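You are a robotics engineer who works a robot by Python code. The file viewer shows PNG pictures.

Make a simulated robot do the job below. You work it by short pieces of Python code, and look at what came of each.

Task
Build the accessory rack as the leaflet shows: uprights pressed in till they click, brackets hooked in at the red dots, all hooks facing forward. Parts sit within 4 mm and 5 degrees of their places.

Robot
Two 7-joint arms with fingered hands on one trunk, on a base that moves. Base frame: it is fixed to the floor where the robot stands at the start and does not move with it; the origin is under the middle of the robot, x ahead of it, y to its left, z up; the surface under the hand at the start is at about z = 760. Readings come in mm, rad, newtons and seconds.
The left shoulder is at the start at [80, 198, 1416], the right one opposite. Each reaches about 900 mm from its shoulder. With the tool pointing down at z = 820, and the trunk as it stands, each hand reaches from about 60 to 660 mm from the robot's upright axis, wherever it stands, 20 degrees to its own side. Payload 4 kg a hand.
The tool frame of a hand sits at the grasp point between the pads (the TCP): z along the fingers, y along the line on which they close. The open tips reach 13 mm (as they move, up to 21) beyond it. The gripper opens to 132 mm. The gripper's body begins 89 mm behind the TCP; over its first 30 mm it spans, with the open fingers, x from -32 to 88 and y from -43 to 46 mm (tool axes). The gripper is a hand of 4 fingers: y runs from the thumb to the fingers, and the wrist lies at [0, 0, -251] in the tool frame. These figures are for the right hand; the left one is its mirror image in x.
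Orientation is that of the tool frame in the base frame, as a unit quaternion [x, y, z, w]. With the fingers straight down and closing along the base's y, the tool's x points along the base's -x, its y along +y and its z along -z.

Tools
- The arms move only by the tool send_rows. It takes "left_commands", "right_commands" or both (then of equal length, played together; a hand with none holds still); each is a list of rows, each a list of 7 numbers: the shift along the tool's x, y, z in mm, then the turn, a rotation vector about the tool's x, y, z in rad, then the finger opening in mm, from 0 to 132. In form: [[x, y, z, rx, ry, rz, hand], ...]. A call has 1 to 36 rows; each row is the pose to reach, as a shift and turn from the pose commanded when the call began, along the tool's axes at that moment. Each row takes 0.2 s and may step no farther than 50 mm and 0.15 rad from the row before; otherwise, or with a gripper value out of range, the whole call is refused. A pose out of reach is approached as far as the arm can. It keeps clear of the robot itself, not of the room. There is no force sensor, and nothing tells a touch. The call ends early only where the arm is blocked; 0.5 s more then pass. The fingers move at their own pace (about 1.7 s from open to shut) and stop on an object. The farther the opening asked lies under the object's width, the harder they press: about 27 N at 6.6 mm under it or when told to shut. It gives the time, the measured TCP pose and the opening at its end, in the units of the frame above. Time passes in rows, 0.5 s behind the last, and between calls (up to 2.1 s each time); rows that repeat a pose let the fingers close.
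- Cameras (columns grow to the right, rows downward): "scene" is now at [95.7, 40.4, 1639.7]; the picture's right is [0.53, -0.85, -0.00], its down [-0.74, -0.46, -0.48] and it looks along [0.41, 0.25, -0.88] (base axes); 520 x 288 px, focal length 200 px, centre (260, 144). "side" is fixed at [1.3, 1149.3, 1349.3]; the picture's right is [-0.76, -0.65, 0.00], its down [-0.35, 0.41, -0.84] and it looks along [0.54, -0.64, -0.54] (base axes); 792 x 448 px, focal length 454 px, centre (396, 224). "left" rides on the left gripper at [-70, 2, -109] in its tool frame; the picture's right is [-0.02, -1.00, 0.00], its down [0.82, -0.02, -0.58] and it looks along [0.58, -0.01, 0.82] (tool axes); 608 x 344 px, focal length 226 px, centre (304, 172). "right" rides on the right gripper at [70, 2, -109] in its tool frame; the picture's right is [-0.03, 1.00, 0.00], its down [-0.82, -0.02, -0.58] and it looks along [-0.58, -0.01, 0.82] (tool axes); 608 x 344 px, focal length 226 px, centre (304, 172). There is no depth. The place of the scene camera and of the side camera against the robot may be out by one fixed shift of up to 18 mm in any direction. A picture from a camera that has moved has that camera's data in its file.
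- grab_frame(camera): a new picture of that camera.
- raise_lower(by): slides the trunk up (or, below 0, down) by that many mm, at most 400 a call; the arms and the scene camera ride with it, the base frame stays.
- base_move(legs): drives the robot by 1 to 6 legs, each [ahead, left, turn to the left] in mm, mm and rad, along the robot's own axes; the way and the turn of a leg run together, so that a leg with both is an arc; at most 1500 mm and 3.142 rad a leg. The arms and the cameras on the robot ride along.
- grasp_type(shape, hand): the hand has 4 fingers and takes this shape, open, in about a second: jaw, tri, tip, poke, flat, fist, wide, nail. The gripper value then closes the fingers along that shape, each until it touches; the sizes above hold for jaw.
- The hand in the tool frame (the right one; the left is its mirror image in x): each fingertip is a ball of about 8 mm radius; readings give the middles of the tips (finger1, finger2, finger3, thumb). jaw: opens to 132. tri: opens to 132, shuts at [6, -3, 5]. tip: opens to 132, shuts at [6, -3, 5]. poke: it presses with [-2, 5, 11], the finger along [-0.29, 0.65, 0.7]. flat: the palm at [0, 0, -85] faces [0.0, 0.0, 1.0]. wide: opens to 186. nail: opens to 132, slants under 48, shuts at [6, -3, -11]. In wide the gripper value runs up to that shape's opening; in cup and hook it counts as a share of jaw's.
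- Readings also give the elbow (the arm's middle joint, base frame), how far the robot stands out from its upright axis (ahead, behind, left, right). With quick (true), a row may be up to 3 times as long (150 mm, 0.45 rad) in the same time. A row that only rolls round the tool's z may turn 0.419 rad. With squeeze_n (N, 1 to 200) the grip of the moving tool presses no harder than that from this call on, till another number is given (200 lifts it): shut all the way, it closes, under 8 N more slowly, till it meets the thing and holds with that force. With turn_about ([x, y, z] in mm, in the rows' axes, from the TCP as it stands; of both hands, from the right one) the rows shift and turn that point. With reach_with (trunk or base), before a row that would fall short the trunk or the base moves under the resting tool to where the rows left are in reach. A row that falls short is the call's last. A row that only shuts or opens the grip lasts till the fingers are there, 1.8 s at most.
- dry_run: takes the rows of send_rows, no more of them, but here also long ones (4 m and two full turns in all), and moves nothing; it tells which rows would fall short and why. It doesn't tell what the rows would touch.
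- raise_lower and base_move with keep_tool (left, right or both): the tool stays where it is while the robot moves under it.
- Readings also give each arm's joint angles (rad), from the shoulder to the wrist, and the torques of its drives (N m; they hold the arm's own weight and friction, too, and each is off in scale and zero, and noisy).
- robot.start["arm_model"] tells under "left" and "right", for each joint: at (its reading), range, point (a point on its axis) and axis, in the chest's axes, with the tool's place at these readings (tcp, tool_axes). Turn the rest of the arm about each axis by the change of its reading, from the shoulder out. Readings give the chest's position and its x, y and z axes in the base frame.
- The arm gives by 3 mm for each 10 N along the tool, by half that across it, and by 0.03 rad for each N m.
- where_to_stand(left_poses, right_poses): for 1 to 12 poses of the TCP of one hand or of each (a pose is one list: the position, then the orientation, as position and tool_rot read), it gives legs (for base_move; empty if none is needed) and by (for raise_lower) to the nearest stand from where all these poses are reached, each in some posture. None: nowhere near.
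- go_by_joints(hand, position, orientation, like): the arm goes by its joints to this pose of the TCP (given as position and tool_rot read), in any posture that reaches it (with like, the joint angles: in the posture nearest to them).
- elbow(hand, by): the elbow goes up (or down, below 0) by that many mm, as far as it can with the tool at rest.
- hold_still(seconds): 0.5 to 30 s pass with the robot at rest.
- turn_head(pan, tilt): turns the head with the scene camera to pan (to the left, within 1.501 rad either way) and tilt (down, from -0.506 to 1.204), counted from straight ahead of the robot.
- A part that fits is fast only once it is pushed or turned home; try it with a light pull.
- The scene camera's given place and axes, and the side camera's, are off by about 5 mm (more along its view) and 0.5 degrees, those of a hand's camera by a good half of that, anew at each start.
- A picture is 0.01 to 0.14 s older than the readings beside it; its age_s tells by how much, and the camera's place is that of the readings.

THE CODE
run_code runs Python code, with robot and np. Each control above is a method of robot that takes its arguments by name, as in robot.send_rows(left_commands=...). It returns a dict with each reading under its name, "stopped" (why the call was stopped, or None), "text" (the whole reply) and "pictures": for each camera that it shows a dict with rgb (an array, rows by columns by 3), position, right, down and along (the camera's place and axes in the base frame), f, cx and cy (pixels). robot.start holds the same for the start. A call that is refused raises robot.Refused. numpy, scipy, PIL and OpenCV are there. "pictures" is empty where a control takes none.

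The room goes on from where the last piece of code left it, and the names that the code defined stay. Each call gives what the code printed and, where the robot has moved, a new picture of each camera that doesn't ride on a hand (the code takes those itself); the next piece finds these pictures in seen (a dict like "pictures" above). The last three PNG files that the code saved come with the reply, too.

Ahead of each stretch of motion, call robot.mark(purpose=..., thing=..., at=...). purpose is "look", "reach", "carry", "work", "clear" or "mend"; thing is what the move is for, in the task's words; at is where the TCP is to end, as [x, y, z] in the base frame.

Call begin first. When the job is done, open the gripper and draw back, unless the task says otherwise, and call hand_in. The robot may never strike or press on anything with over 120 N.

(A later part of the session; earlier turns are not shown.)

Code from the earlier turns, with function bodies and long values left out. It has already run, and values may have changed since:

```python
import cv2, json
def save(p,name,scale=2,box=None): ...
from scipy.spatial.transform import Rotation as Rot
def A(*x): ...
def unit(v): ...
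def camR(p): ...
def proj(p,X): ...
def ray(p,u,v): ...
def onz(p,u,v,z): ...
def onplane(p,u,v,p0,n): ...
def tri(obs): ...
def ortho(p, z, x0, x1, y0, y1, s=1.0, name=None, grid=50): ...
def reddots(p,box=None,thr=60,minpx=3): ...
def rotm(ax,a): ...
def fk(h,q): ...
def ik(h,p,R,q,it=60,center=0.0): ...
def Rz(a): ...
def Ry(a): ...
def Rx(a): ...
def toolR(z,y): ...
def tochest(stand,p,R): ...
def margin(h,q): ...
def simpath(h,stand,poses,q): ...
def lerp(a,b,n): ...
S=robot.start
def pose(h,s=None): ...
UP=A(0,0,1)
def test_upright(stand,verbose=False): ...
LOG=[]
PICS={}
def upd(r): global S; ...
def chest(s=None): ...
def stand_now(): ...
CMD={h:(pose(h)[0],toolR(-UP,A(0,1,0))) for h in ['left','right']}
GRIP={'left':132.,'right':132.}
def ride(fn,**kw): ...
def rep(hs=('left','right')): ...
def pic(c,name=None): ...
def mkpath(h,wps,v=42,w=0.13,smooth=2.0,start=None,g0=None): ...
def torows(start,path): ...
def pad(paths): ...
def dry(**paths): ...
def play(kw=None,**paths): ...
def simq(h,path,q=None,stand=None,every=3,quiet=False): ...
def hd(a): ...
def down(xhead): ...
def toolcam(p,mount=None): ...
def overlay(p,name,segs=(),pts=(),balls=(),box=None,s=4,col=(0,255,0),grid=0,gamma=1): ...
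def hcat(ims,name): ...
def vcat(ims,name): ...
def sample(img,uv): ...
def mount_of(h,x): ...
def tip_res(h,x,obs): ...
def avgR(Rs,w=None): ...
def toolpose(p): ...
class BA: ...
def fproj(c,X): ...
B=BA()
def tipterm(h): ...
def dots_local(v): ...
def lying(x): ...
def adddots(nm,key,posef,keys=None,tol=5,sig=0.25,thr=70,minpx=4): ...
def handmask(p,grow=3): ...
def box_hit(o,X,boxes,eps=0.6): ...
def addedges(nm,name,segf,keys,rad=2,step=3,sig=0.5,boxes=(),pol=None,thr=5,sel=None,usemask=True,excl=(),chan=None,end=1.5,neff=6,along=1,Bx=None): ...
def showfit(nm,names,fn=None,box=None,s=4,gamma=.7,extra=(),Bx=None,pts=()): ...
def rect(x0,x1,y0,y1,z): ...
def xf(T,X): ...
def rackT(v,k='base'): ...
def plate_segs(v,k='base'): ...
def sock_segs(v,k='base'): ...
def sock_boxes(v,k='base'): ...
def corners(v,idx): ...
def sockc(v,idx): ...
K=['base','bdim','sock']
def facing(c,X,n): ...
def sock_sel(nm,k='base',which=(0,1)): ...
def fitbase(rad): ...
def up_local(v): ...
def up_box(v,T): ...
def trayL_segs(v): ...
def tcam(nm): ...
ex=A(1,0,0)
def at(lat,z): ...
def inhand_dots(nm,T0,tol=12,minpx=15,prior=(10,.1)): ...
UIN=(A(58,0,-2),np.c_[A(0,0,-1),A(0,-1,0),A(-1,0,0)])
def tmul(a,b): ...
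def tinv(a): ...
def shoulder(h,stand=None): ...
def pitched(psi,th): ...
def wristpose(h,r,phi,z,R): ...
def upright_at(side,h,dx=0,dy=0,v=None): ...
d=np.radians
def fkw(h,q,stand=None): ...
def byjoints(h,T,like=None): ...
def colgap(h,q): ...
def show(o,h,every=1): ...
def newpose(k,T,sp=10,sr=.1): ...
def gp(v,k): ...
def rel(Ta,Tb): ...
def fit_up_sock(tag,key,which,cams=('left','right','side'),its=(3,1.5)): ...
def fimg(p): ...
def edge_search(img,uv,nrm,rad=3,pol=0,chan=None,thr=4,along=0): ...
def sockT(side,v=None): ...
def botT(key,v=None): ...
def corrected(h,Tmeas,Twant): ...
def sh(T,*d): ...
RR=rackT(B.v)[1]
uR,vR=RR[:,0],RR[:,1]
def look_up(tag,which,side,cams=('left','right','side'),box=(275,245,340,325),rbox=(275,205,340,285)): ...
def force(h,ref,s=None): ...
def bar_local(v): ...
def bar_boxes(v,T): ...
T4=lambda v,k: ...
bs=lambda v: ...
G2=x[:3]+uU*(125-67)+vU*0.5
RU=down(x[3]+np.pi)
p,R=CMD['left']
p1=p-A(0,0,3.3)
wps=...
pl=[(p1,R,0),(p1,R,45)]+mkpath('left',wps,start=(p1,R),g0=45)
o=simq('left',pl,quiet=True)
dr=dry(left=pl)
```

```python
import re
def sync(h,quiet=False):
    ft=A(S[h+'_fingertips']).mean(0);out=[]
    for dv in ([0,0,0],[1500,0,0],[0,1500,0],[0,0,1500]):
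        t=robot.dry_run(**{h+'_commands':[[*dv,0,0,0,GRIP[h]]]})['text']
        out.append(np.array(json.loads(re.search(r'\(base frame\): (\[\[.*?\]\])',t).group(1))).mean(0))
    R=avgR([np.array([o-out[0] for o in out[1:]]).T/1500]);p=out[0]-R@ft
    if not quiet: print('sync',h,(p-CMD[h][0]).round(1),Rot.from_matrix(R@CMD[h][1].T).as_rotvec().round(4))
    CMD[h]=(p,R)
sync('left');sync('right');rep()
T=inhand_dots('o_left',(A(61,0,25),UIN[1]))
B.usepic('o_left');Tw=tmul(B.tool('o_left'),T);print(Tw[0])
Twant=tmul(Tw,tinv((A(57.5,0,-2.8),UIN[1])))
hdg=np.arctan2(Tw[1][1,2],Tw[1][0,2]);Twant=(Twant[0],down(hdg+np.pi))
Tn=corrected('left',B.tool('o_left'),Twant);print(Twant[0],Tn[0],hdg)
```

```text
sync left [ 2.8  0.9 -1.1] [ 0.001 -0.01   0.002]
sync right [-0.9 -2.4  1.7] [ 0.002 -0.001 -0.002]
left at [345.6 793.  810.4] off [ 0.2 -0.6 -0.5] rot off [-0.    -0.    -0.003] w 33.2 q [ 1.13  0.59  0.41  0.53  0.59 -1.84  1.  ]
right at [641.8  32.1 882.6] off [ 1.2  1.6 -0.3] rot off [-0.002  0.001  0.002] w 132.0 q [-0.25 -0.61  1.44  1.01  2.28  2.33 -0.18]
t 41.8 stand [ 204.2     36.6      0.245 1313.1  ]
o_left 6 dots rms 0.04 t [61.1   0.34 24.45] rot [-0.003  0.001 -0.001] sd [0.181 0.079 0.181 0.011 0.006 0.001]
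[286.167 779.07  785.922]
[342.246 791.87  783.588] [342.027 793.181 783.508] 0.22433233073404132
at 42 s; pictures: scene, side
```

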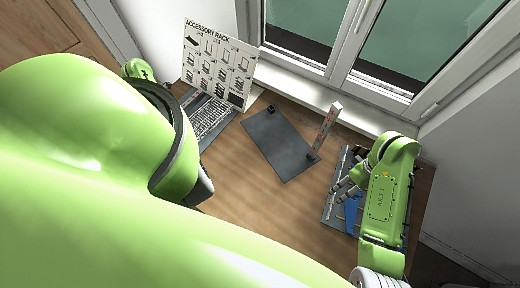

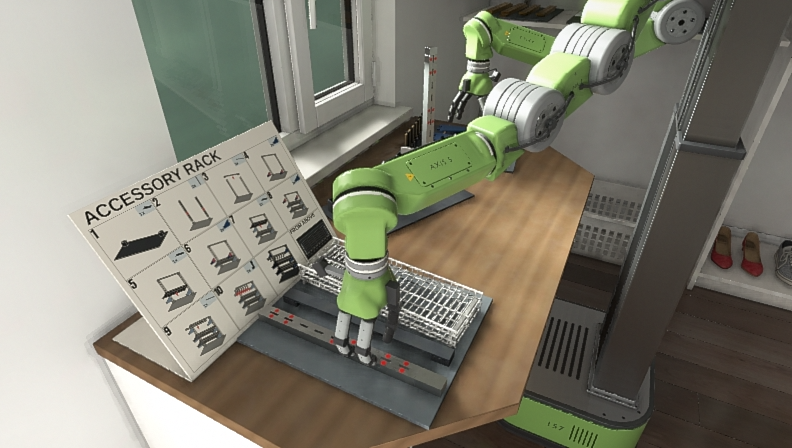

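```python
pl=mkpath('left',[dict(p=Tn[0]+A(0,0,10),R=Tn[1],v=12),dict(p=Tn[0]-A(0,0,.7),v=6)],smooth=1)
play(left=pl+[(pl[-1][0],pl[-1][1],0)]);rep(['left'])
save(pic('left','p_left'),'l.png',2);UIN1=inhand_dots('p_left',UIN)
def upright_at(side,h,dx=0,dy=0,v=None):
    v=v or B.v;return tmul(rackT(v),(A(-v['udim'][1]/2+dx,side*v['sock'][0]+dy,h+v['udim'][2]),Rz(np.pi)))
Tend=tmul(upright_at(1,31+20),tinv(UIN1));p,R=CMD['left']
wps=[dict(p=p+A(0,0,25),v=14),dict(p=p+A(5,-5,85),R=pitched(.2,d(6)),v=30),dict(p=[400,745,945],R=pitched(.15,d(35))),dict(p=[530,655,975],R=pitched(.05,d(62))),dict(p=[680,530,962],R=pitched(-.15,d(85))),dict(p=Tend[0],R=Tend[1],v=20,w=.08)]
pl=mkpath('left',wps);simq('left',pl,every=3)
for p,R,g in pl[::2]: print(p.round(0),xf(tmul((p,R),UIN1),[(-8,0,-67),(-8,0,283)]).round(0).tolist())
dry(left=pl+[(Tend[0]-A(0,0,30),Tend[1],0),(Tend[0]-A(0,0,65),Tend[1],0)]);
```

```text
left at [341.6 793.9 779.8] off [-0.4  0.7 -3. ] rot off [-0.001  0.003 -0.004] w 21.5 q [ 1.13  0.65  0.3   0.48  0.53 -1.72  0.94]
t 44.4 stand [ 204.2     36.7      0.245 1313.1  ]
p_left 6 dots rms 0.06 t [57.5   0.26 -3.96] rot [ 0.003  0.    -0.002] sd [0.137 0.066 0.116 0.008 0.004 0.001]
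0 [ 1.13  0.64  0.31  0.49  0.53 -1.74  0.96] err 0.0 0.0 m 0.45 col 169
3 [ 1.15  0.5   0.54  0.58  0.69 -1.95  1.03] err 0.0 0.0 m 0.55 col 148
6 [ 1.22  0.23  0.85  0.73  1.06 -2.11  1.07] err 0.0 0.0 m 0.65 col 105
9 [ 1.26 -0.02  1.01  0.89  1.4  -2.07  1.05] err 0.0 0.0 m 0.61 col 70
12 [ 1.14 -0.24  0.99  1.07  1.59 -1.82  0.91] err 0.0 0.0 m 0.67 col 43
15 [ 0.94 -0.3   0.87  1.11  1.73 -1.54  0.66] err 0.0 0.0 m 0.79 col 31
18 [ 0.73 -0.21  0.71  1.03  1.9  -1.34  0.36] err 0.0 0.0 m 0.94 col 55
21 [ 0.64 -0.12  0.62  0.95  1.99 -1.28  0.22] err 0.0 0.0 m 0.87 col 72
[342. 793. 786.] [[221.0, 765.0, 782.0], [562.0, 845.0, 782.0]]
[343. 792. 814.] [[221.0, 765.0, 808.0], [563.0, 843.0, 814.0]]
[350. 786. 865.] [[229.0, 762.0, 846.0], [569.0, 832.0, 888.0]]
[373. 767. 905.] [[259.0, 747.0, 859.0], [583.0, 805.0, 979.0]]
[402. 744. 940.] [[302.0, 729.0, 867.0], [589.0, 773.0, 1063.0]]
[462. 702. 959.] [[381.0, 694.0, 864.0], [615.0, 720.0, 1123.0]]
[525. 657. 972.] [[468.0, 654.0, 861.0], [639.0, 665.0, 1167.0]]
[587. 608. 970.] [[549.0, 608.0, 851.0], [665.0, 609.0, 1182.0]]
[649. 556. 965.] [[632.0, 557.0, 841.0], [691.0, 554.0, 1186.0]]
[695. 521. 956.] [[692.0, 522.0, 832.0], [712.0, 519.0, 1181.0]]
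[723. 506. 946.] [[726.0, 505.0, 821.0], [728.0, 505.0, 1171.0]]
dry 24 rows: every row is in reach
left fingertips at the last pose, as now bent (base frame): [[734.0, 520.0, 897.0], [735.0, 520.0, 861.0], [727.0, 485.0, 861.0], [727.0, 486.0, 897.0]]
at 44 s; pictures: scene, side, l.png
```

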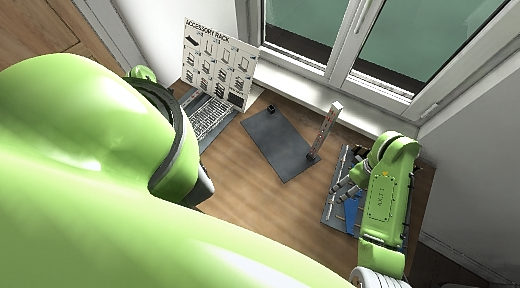

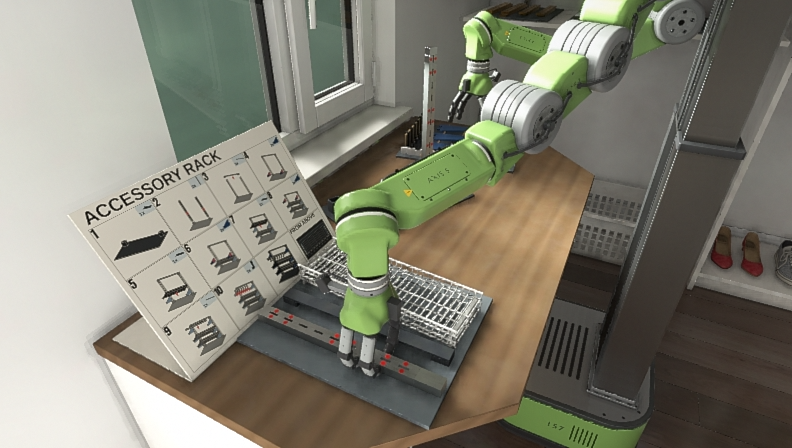

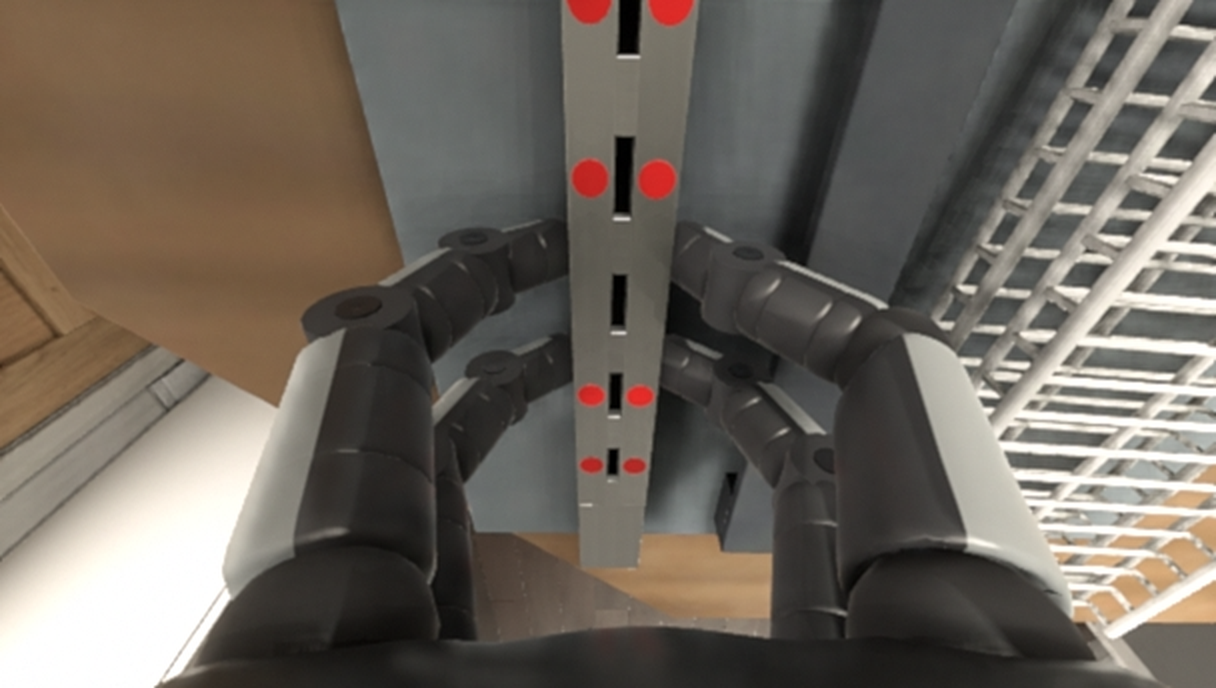

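```python
X,e=tri([(B.cam('start_side'),220+1052/4,220+293/4),(B.cam('b_left'),332,235.5),(B.cam('d_left'),562,280)]);print('basket rim end',X,e)
if X[2]<838:
    robot.mark(purpose='carry',thing='second upright',at=[726,504,893])
    play(left=pl);rep()
    for c in('left','right','side'): pic(c,'q_'+c)
    save(PICS['q_left'],'l.png',2)
    UIN1=inhand_dots('q_left',UIN1)
    hcat([overlay(B.cam('q_left'),None,box=(275,245,340,325),s=10,gamma=.6,segs=list(sock_segs(B.v))),overlay(B.cam('q_side'),None,box=(310,160,360,220),s=13,gamma=.6)],'o1.png')
```

```text
basket rim end [267.735 581.178 813.084] [0.91, 1.19, 1.24]
left at [726.  502.6 943. ] off [-0.6 -0.7 -1.1] rot off [ 0.002 -0.001 -0.002] w 21.5 q [ 0.65 -0.12  0.63  0.94  1.99 -1.28  0.22]
right at [641.9  32.  882.5] off [ 1.3  1.5 -0.4] rot off [-0.002  0.001  0.002] w 132.0 q [-0.25 -0.61  1.44  1.01  2.28  2.33 -0.19]
t 49.3 stand [ 204.2     34.5      0.245 1311.5  ]
q_left 6 dots rms 0.05 t [57.56  0.16 -3.87] rot [ 0.     0.002 -0.003] sd [0.137 0.064 0.119 0.009 0.004 0.001]
at 49 s; pictures: scene, side, l.png, o1.png
```

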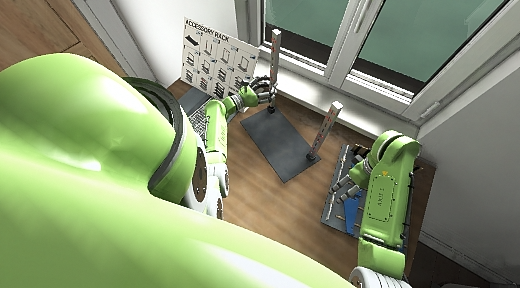

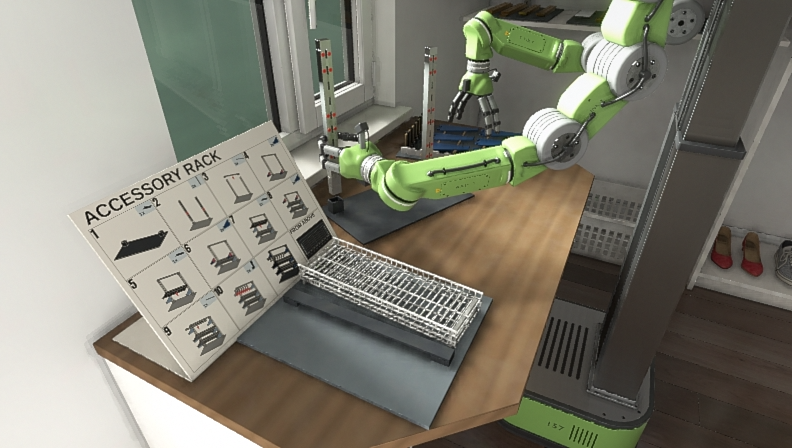

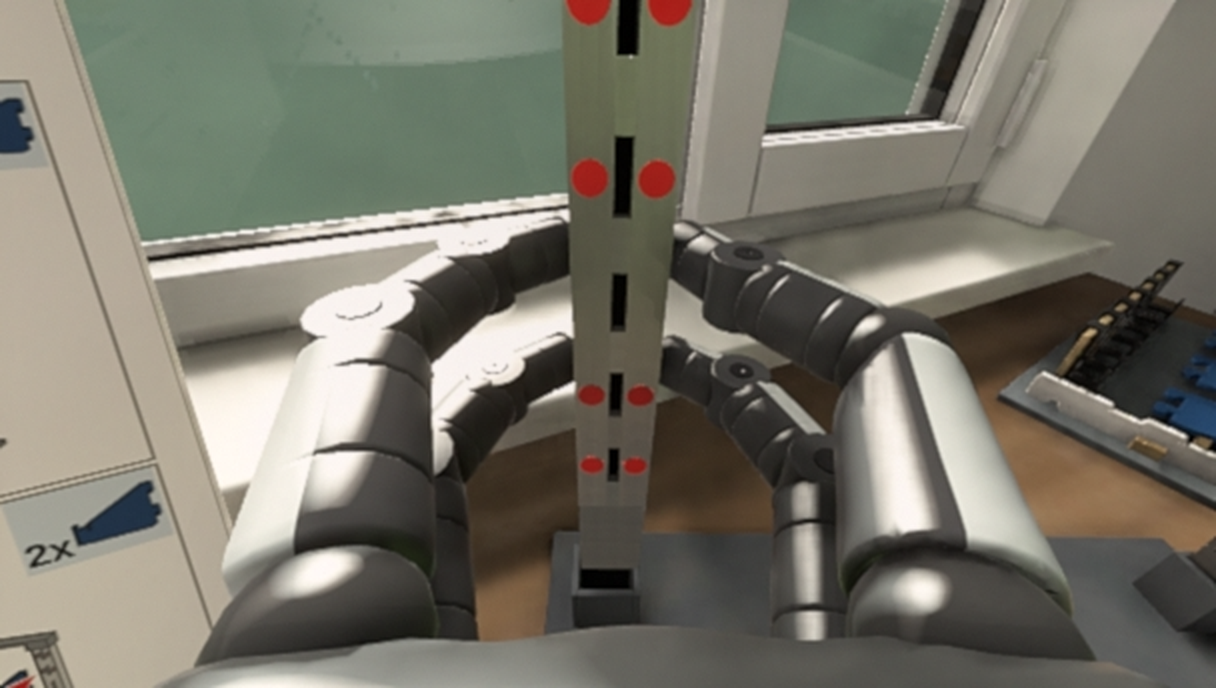

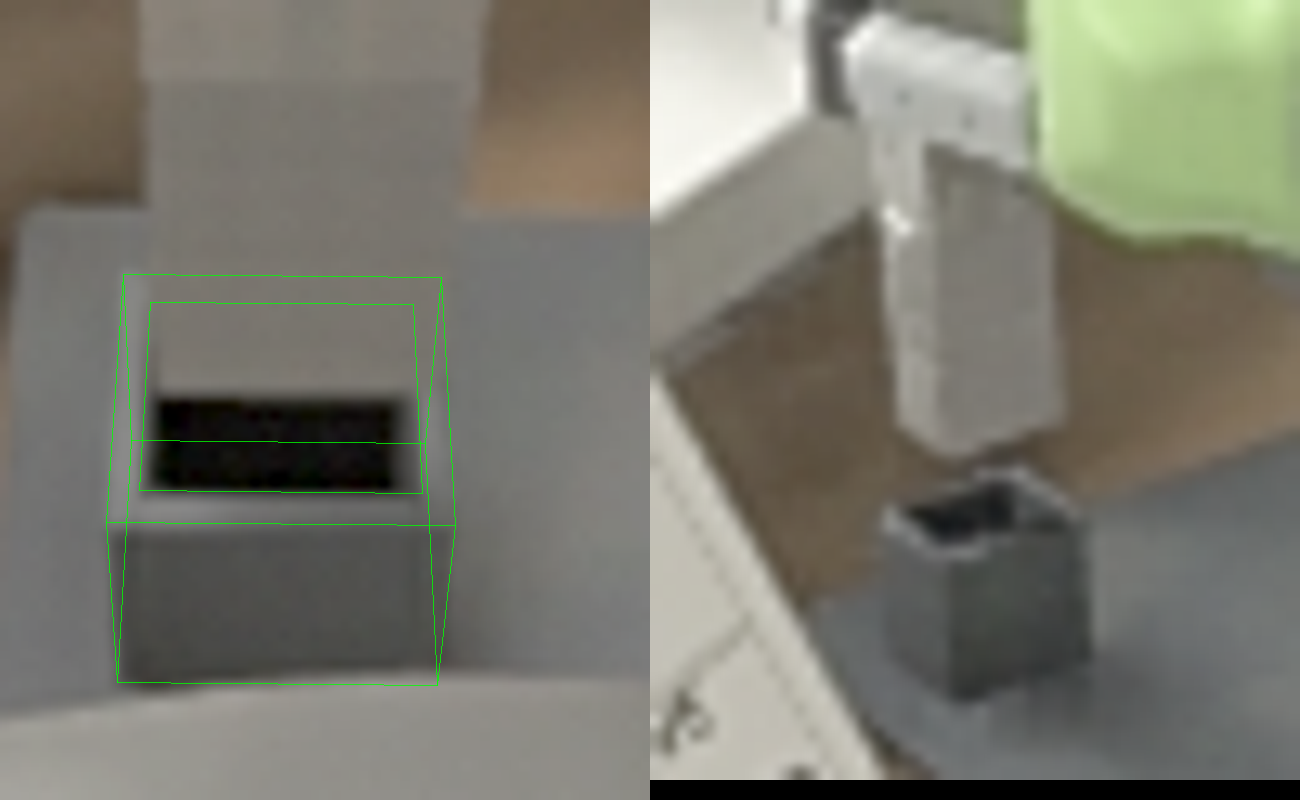

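```python
def fit_up_sock2(tag,key,its=(2,1.5)):
    for rad in its:
        bx=sock_boxes(B.v)+[up_box(B.v,gp(B.v,key))]
        for c in('left','side'):
            nm=f'{tag}_{c}'
            adddots(nm,key,lambda v:gp(v,key),tol=2.5,minpx=3 if c=='side' else 12,thr=45 if c=='side' else 70,sig=.5 if c=='side' else .2)
            addedges(nm,key,lambda v:xf(gp(v,key),up_local(v)),[key,'udim'],rad=rad,boxes=bx,sel={'left':[0,1,2],'side':[0,3,5,9,2,7]}[c],sig=.4,thr=3,usemask=False,excl=[(270,100,350,200)] if c=='left' else [(300,120,400,176)])
            addedges(nm,'sock',sock_segs,K,rad=rad,step=2,boxes=bx,sig=.5 if c!='side' else .8,thr=4,sel=sock_sel(nm,which=(1,)),usemask=False,excl=[(0,311,608,344)] if c!='side' else [])
            if c=='left': addedges(nm,'plate',plate_segs,K,rad=rad,boxes=bx,sel=[1,2],sig=.5,thr=4,excl=[(0,0,240,344),(380,0,520,344),(560,0,608,344)],usemask=False)
        B.solve(verbose=False)
    print(rel(sockT(1),botT(key)))
B.usepic('q_left');newpose('Uq',tmul(B.tool('q_left'),UIN1));fit_up_sock2('q','Uq');B.pr('base','sock','d_q_left')
Tn=corrected('left',botT('Uq'),sh(sockT(1),0.4,0,3.2))
play(left=mkpath('left',[dict(p=Tn[0]+A(0,0,6),R=Tn[1],v=8),dict(p=Tn[0],v=5)],smooth=1));rep(['left'])
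for c in('left','side'): pic(c,'r_'+c)
B.usepic('r_left');newpose('Ur',tmul(B.tool('r_left'),UIN1));fit_up_sock2('r','Ur')
hcat([overlay(B.cam('r_left'),None,box=(275,245,340,325),s=10,gamma=.6),showfit('r_left',['Ur','sock','plate'],box=(275,245,340,325),s=10)],'o1.png');
```

```text
(array([-0.82, -1.28, 19.72]), array([ 0.   ,  0.   , -0.005]))
base [702.6973 355.7179 768.8936  -0.1949] +- [0.4416 0.3303 0.5183 0.0012]
sock [149.5468  11.7592  15.6505   3.0785  31.3267] +- [0.2127 0.0715 0.0645 0.0738 0.1886]
d_q_left [ 0.2025 -0.0553  0.404   0.      0.0007 -0.0004] +- [0.4108 0.4202 0.3875 0.0014 0.0014 0.0014]
left at [727.4 503.  927.1] off [-0.6 -1.3 -0.5] rot off [ 0.001  0.    -0.   ] w 21.5 q [ 0.64 -0.09  0.58  0.91  2.02 -1.27  0.16]
t 50.5 stand [ 204.3     34.5      0.245 1311.5  ]
(array([0.95, 0.16, 3.93]), array([-0.003,  0.003,  0.003]))
at 50 s; pictures: scene, side, o1.png
```

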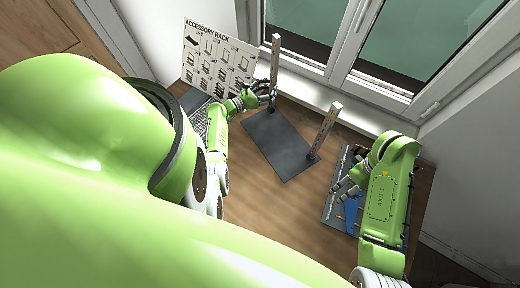

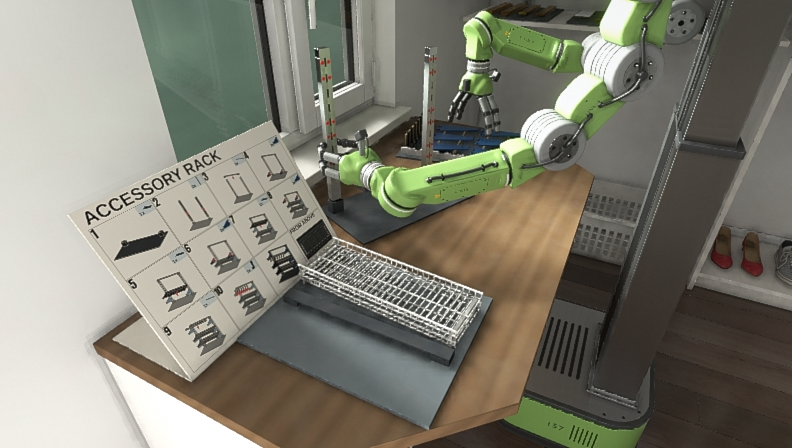

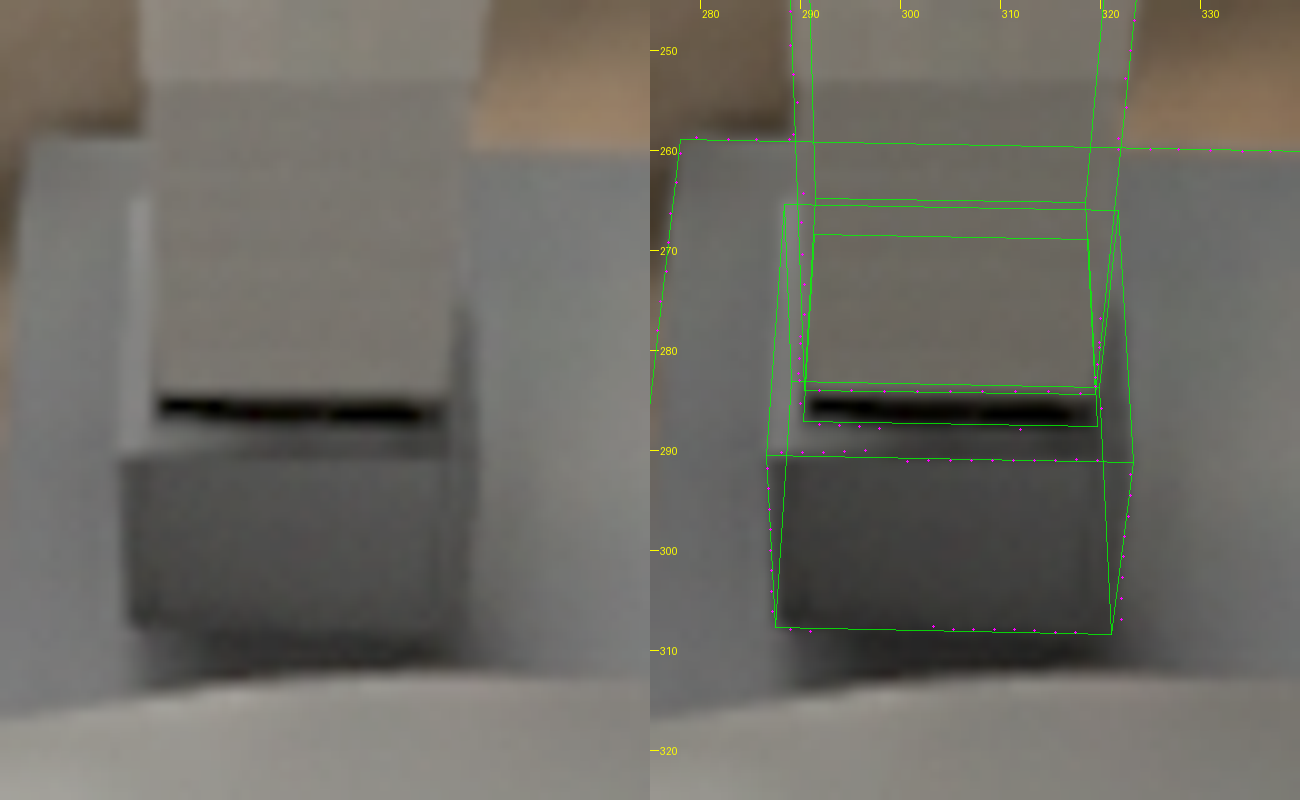

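```python
RR=rackT(B.v)[1];uR,vR=RR[:,0],RR[:,1]
REFS=LOG[-1];p,R=CMD['left'];p1=p-0.55*uR-0.1*vR
play(left=[(p1-A(0,0,1.5),R,0),(p1-A(0,0,4.5),R,0),(p1-A(0,0,8),R,0)]);F=force('left',REFS);print('start F',F,S['left_position'])
if F[2]<2.5:
    robot.mark(purpose='work',thing='second upright',at=[727,503,892])
    play(left=mkpath('left',[dict(p=p1-A(0,0,33),v=7),dict(p=p1-A(0,0,41),v=4)],smooth=1));F=force('left',REFS);print('F',F,S['left_position'],CMD['left'][0])
    if F[2]<20:
        p,R=CMD['left'];dz=min(6,(23-F[2])/2.0)
        play(left=[(p-A(0,0,dz/2),R,0),(p-A(0,0,dz),R,0)]);F=force('left',REFS);print('F',F,S['left_position'],CMD['left'][0])
    zb=S['left_position'][2];p,R=CMD['left']
    play(left=mkpath('left',[dict(p=A(p[0],p[1],p1[2]-35.2+3.5),v=6)],smooth=1));print('pull F',force('left',REFS),S['left_position'],CMD['left'][0])
for c in('left','side'): pic(c,'s_'+c)
T=inhand_dots('s_left',UIN1)
B.usepic('s_left');newpose('Us',tmul(B.tool('s_left'),T));fit_up_sock2('s','Us')
hcat([overlay(B.cam('s_left'),None,box=(275,225,340,305),s=10,gamma=.6),showfit('s_left',['Us','sock','plate'],box=(275,225,340,305),s=10)],'o1.png');
```

```text
start F [ 1.   0.6 -0. ] [726.4, 502.7, 918.6]
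F [-6.1 -2.3 12.9] [726.7, 503.1, 891.7] [727.47  504.344 886.6  ]
F [-5.3 -2.1 19.8] [726.6, 503.0, 891.4] [727.47  504.344 881.55 ]
pull F [-0.7 -0.1 -4.9] [726.6, 503.3, 891.6] [727.47  504.344 895.9  ]
s_left 6 dots rms 0.07 t [57.62  0.35 -3.64] rot [-0.002 -0.007  0.006] sd [0.146 0.063 0.134 0.01  0.004 0.001]
(array([  0.45,   0.19, -31.56]), array([ 0.001, -0.   ,  0.001]))
at 55 s; pictures: scene, side, o1.png
```

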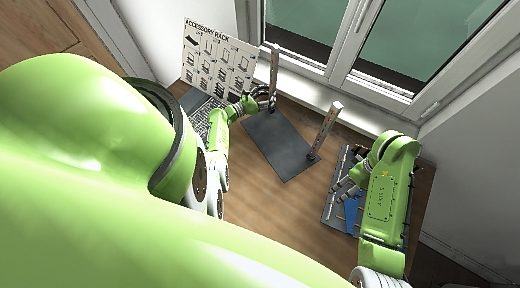

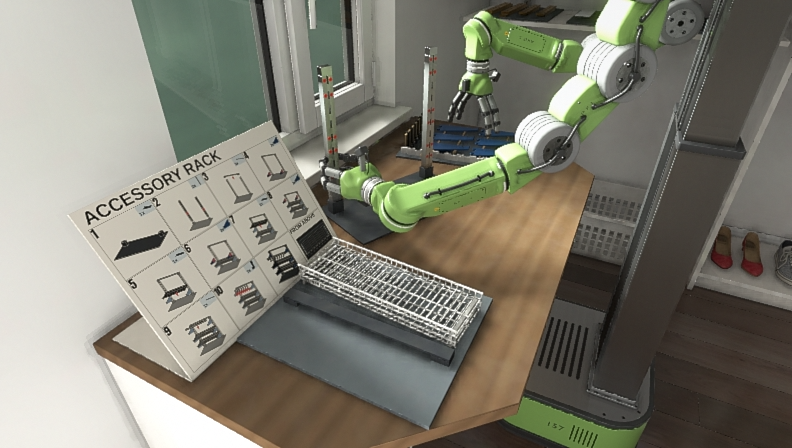

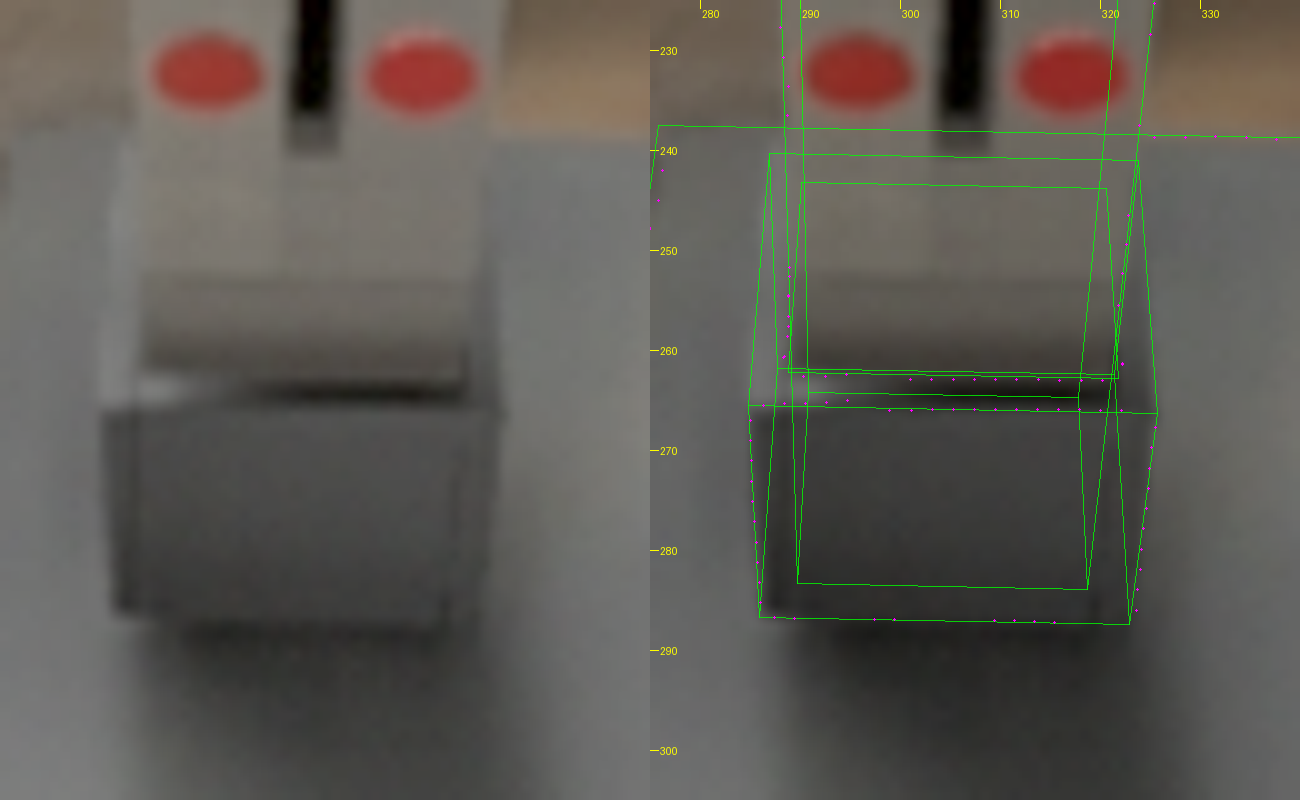

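```python
overlay(B.cam('b_left'),'o1.png',box=(220,0,420,250),s=5,grid=10)
overlay(B.cam('d_left'),'o2.png',box=(400,0,608,300),s=4.5,grid=20)
hcat([overlay(B.cam('s_side'),None,box=(290,225,370,300),s=9,grid=10),overlay(B.cam('s_side'),None,box=(415,280,495,355),s=9,grid=10)],'o3.png');
```

```text
at 55 s; pictures: o1.png, o2.png, o3.png
```

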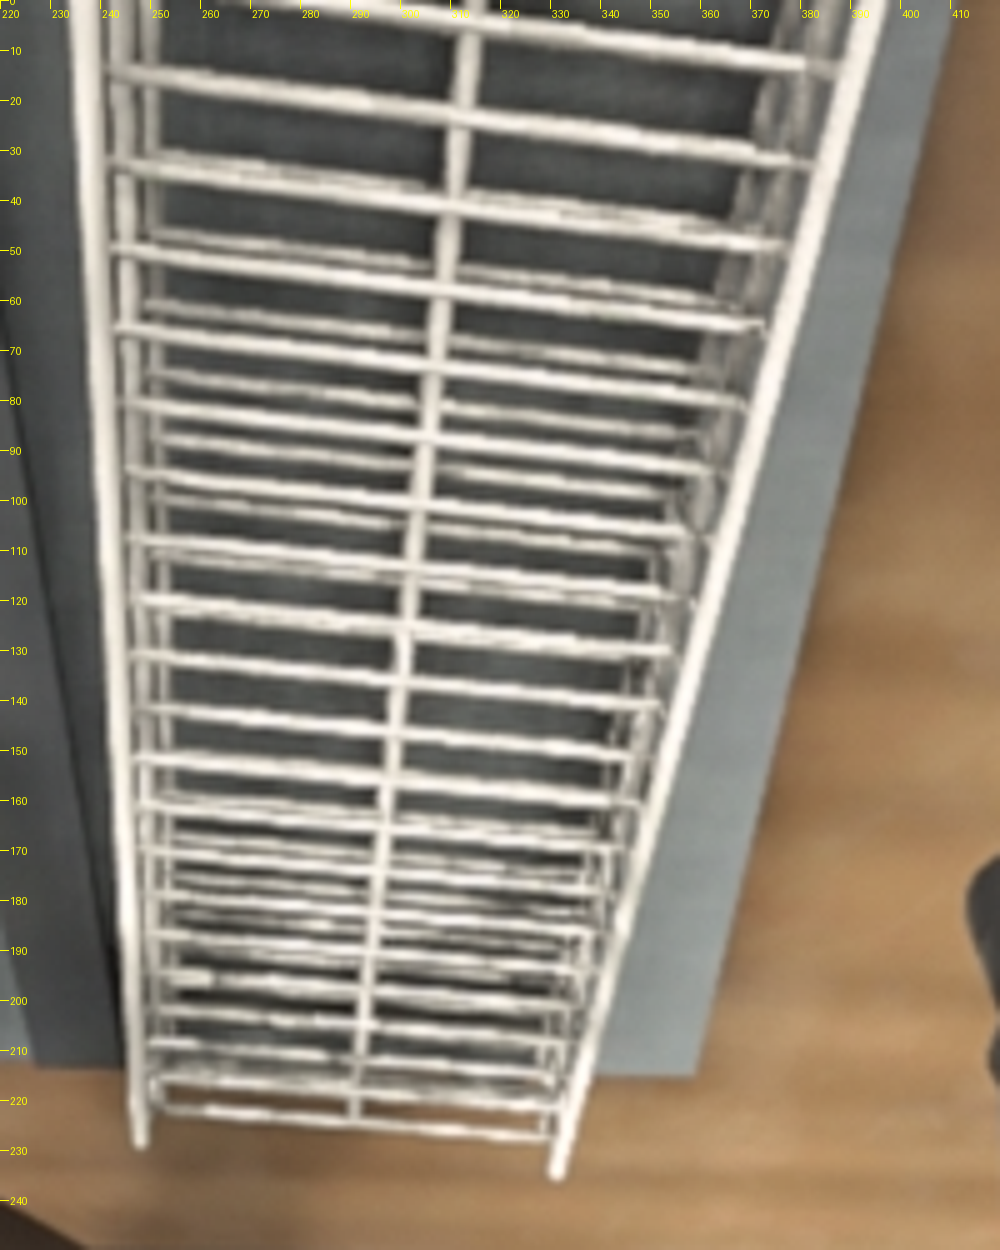

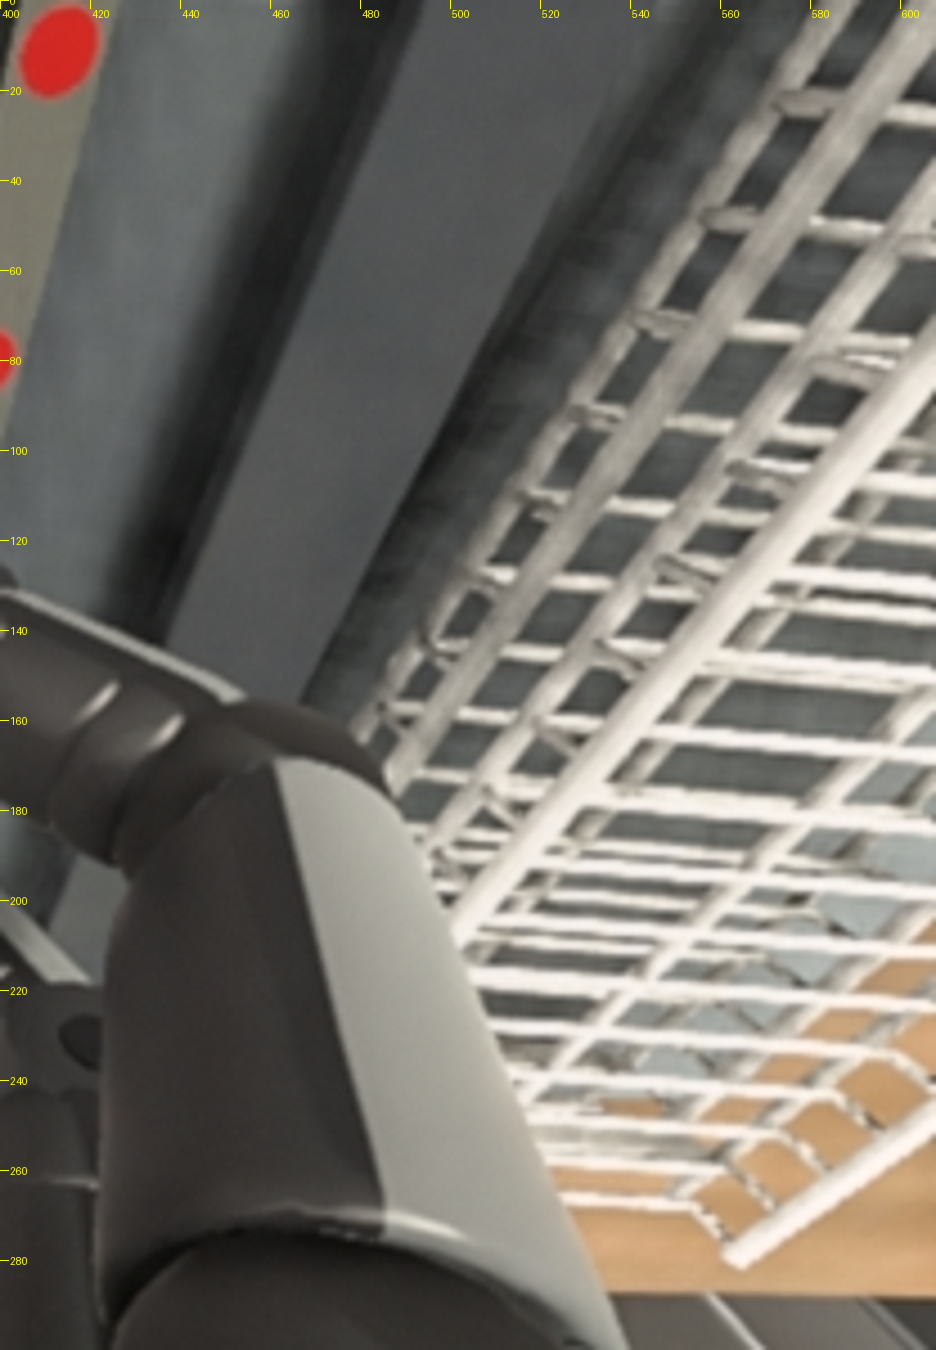

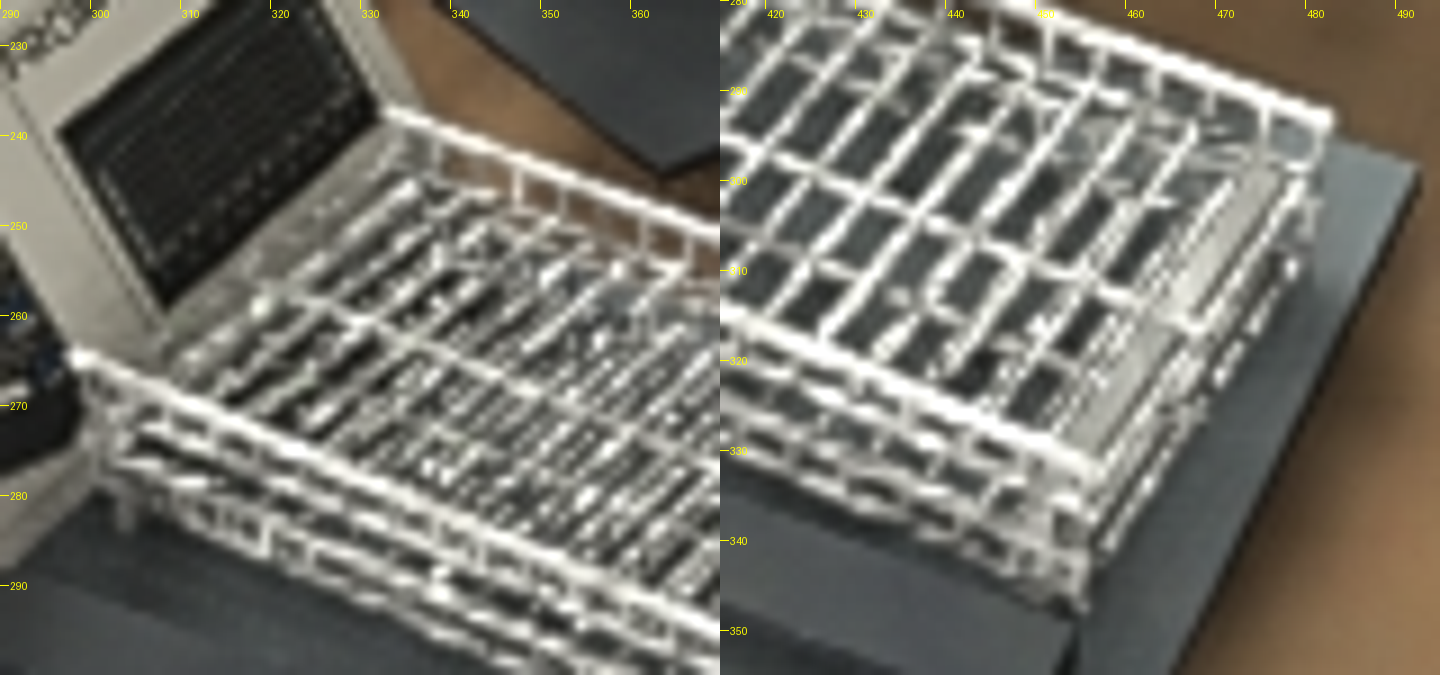

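```python
cb,cd,csd=B.cam('b_left'),B.cam('d_left'),B.cam('s_side')
O=B.v['bar0'][:3];uB=hd(B.v['bar0'][3]);vB=np.cross(UP,uB)
loc=lambda X:A((X-O)@uB,(X-O)@vB,X[2]).round(1)
RLn,e=tri([(cb,248,229.3),(csd,457,333.5)]);print('left rim near',loc(RLn),e)
RRn,e=tri([(cb,331.3,235.5),(csd,483.2,293.3),(cd,562.5,279.5)]);print('right rim near',loc(RRn),e)
RLf=onz(csd,298,264.3,RLn[2]);RRf=onz(csd,332.5,237.3,RRn[2]);print(loc(RLf),loc(RRf))
def linex(obs,s): # lines seen in two or more pictures; returns point at along-coordinate s
    Am=[uB];b=[uB@O+s]
    for c,p1,p2 in obs:
        n=unit(np.cross(ray(c,*p1)[1],ray(c,*p2)[1]));Am.append(n);b.append(n@c['position'])
    return np.linalg.lstsq(np.array(Am),np.array(b),rcond=None)[0]
for nm,o in {'rim L':[(cb,(237,10),(246.5,200)),(cd,(606,78),(504,205))],
  'floor L':[(cb,(245,10),(249.5,200)),(cd,(606,41),(498,188))],
  'lower rim L':[(cb,(241,10),(247.5,200)),(cd,(604,5),(490,170))],
  'lower floor L':[(cb,(250,10),(253,200)),(cd,(586,0),(480,162))],
  'centre':[(cb,(313.5,10),(293,200)),(cd,(604,156),(518,242))]}.items(): print(nm,loc(linex(o,-60)),loc(linex(o,0)))
```

```text
left rim near [-163.9  -22.1  811.7] [1.02, 1.02]
right rim near [-170.9 -130.9  812.6] [0.85, 0.52, 1.02]
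[173.4 -49.5 811.7] [ 165.7 -155.9  812.6]
rim L [-60.  -30.8 812.3] [  0.  -35.2 811.3]
floor L [-60.  -32.4 800.6] [ -0.  -37.4 798.9]
lower rim L [-60.  -27.8 792.1] [ -0.  -32.8 791.2]
lower floor L [-60.  -31.9 777.4] [  0.  -37.  776.9]
centre [-60.  -85.  799.4] [ -0.  -89.6 798.9]
at 55 s; pictures: none, as the robot has not moved
```

```python
RB=down(B.v['bar0'][3]+np.pi);GB=O+vB*39.5+uB*2
p,R=CMD['left'];p1=p-A(0,0,3.5)
wps=[dict(p=p1-32*uR,R=pitched(-.19,d(84)),g=48,v=16),dict(p=[610,545,900],R=pitched(-.05,d(52)),g=60,v=38),dict(p=[470,690,885],R=pitched(.15,d(14)),g=90),dict(p=[GB[0]+5,GB[1]-8,865],R=RB,g=106),dict(p=[GB[0],GB[1],832],v=20)]
pl=[(p1,R,0),(p1,R,42)]+mkpath('left',wps,start=(p1,R),g0=42);o=simq('left',pl,quiet=True);print([round(colgap('left',x[0])) for x in o]);dr=dry(left=pl)
# later: bar over the uprights, trunk up
st=list(stand_now());st[3]=1428
Tb=(xf(rackT(B.v),(0,0,349.5+17+8+3)),down(B.v['base'][3]+np.pi/2))
print(Tb[0],ik('left',*tochest(st,*Tb),[0,0,1.5,.7,1.2,-2.7,.5]))
if 'every row is in reach' in dr['text'] and min(colgap('left',x[0]) for x in o)>3:
    robot.mark(purpose='reach',thing='top bar',at=[GB[0],GB[1],788])
    r=play(left=pl)
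    rep();save(pic('left','t_left'),'l.png',2);pic('side','t_side');pic('scene','t_scene');print(S['left_fingertips'])
```

```text
[91, 91, 88, 80, 68, 52, 38, 27, 20, 17, 22, 30, 41, 56, 74, 96, 122, 148, 162, 167, 168]
dry 21 rows: every row is in reach
left fingertips at the last pose, as now bent (base frame): [[412.0, 806.0, 828.0], [377.0, 798.0, 828.0], [384.0, 765.0, 828.0], [419.0, 773.0, 828.0]]
[ 702.571  355.789 1146.212] (array([-0.016,  0.134,  1.442,  0.438,  1.154, -2.706,  0.731]), np.float64(7.559885974816681e-05), np.float64(4.294225844346516e-08))
left at [397.3 785.9 832.1] off [-0.9 -0.2  0.1] rot off [-0.002 -0.    -0.001] w 106.4 q [ 1.03  0.59  0.54  0.41  0.59 -1.86  1.11]
right at [641.4  32.5 881.9] off [ 0.8  2.  -1. ] rot off [-0.002  0.001  0.002] w 132.0 q [-0.25 -0.61  1.44  1.01  2.28  2.33 -0.19]
t 60.0 stand [ 203.4     36.1      0.245 1311.3  ]
[[-18.3, 61.6, 5.4], [17.9, 61.1, 5.6], [17.6, -61.4, 5.8], [-18.2, -60.5, 5.6]]
at 60 s; pictures: scene, side, l.png
```

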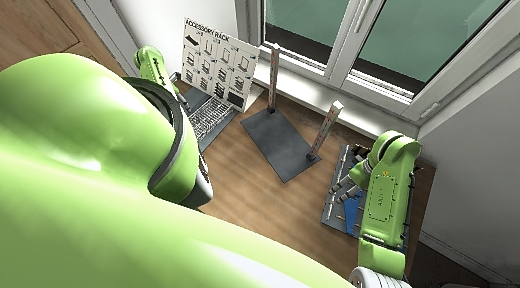

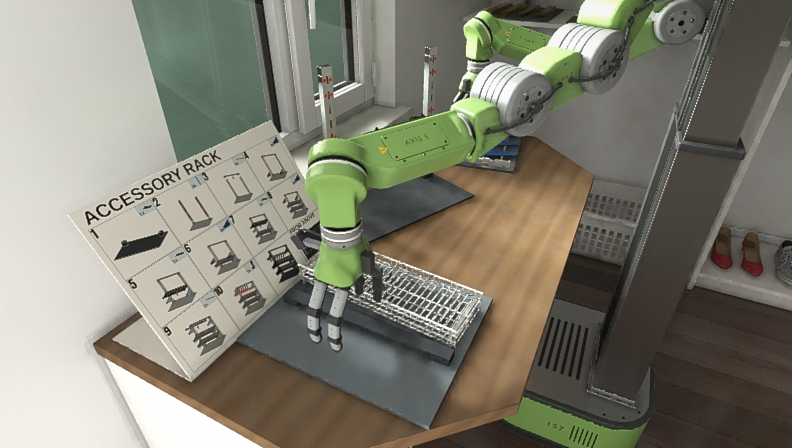

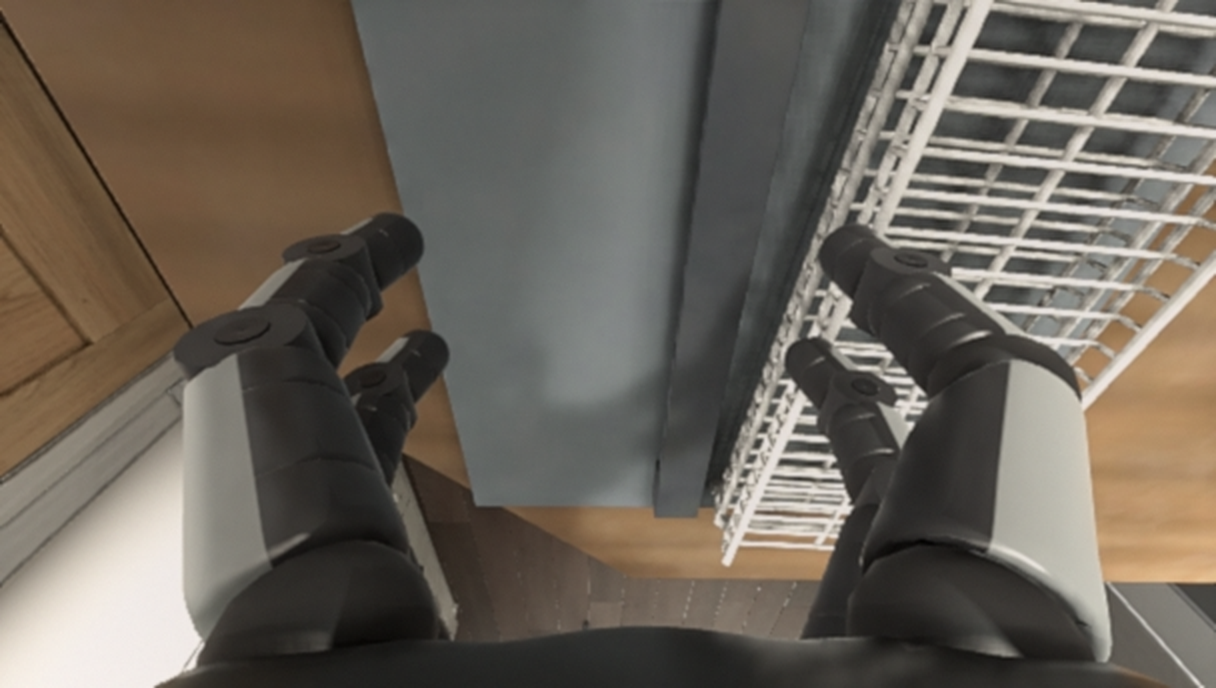

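```python
B.v['cdim'][4]=31.3;B.mu['cdim'][4]=31.3;B.sg['cdim'][4]=.3
for rad in(2.5,1.5):
    bx=bar_boxes(B.v,T4(B.v,'bar0'))
    for nm,sel in [('t_left',[0,1,3]),('o_left',[0,1,3]),('p_left',[0,1,3]),('d_left',[1,3])]:
        addedges(nm,'bar',bs,['bar0','cdim'],rad=rad,boxes=bx,sel=sel,thr=2,step=3,usemask=True,pol={1:0})
    for nm in('o_left','p_left'): adddots(nm,'U2',lambda v:lying(v['U2']),tol=4,minpx=25) if nm=='o_left' else 0
    B.solve(free=['bar0','cdim','d_t_left','d_o_left','d_p_left'],verbose=False)
B.pr('bar0','cdim','d_t_left')
Tt=B.tool('t_left');print('bar in tool',rel(Tt,T4(B.v,'bar0')))
ct=B.cam('t_left')
for s in(-18,18):
    X=linex([(cb,(237,10),(246.5,200)),(cd,(606,78),(504,205)),(ct,(490,3),(365.3,275))],s);Y=linex([(cb,(241,10),(247.5,200)),(cd,(604,5),(490,170))],s);print(loc(X),(Tt[1].T@(X-Tt[0])).round(1),(Tt[1].T@(Y-Tt[0])).round(1))
print([onplane(tcam('t_left'),u,v,A(x,0,0),ex).round(1) for u,v,x in [(161.5,123.5,-27),(122,164,-27),(455,129,-27),(186,189,9),(433,192,9)]])
showfit('t_left',['bar'],'o1.png',box=(300,0,500,300),s=4,gamma=.6);
```

```text
bar0 [405.1441 747.1188 784.7444   0.2247] +- [0.2523 0.0975 0.1269 0.0009]
cdim [165.3416  12.2175   3.      17.0864  31.2588] +- [0.2702 0.0434 1.     0.3686 0.2985]
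d_t_left [-0.4442 -0.269   0.3447 -0.0003  0.0013  0.0004] +- [0.4987 0.2422 0.4076 0.0017 0.0015 0.0014]
bar in tool (array([  0.58, -38.77,  47.76]), array([ 0.001,  3.141, -0.003]))
[-18.  -34.  811.7] [ 18.6 -72.7  20.9] [ 18.6 -70.   41.1]
[ 18.  -36.7 811.3] [-17.4 -75.5  21.3] [-17.4 -73.   41.6]
[array([-27. ,  63.3, -17.8]), array([-27. ,  59.5, -48.6]), array([-27. , -60.5, -17.5]), array([  9. ,  63.5, -17.2]), array([  9. , -64.4, -16.2])]
at 60 s; pictures: o1.png
```

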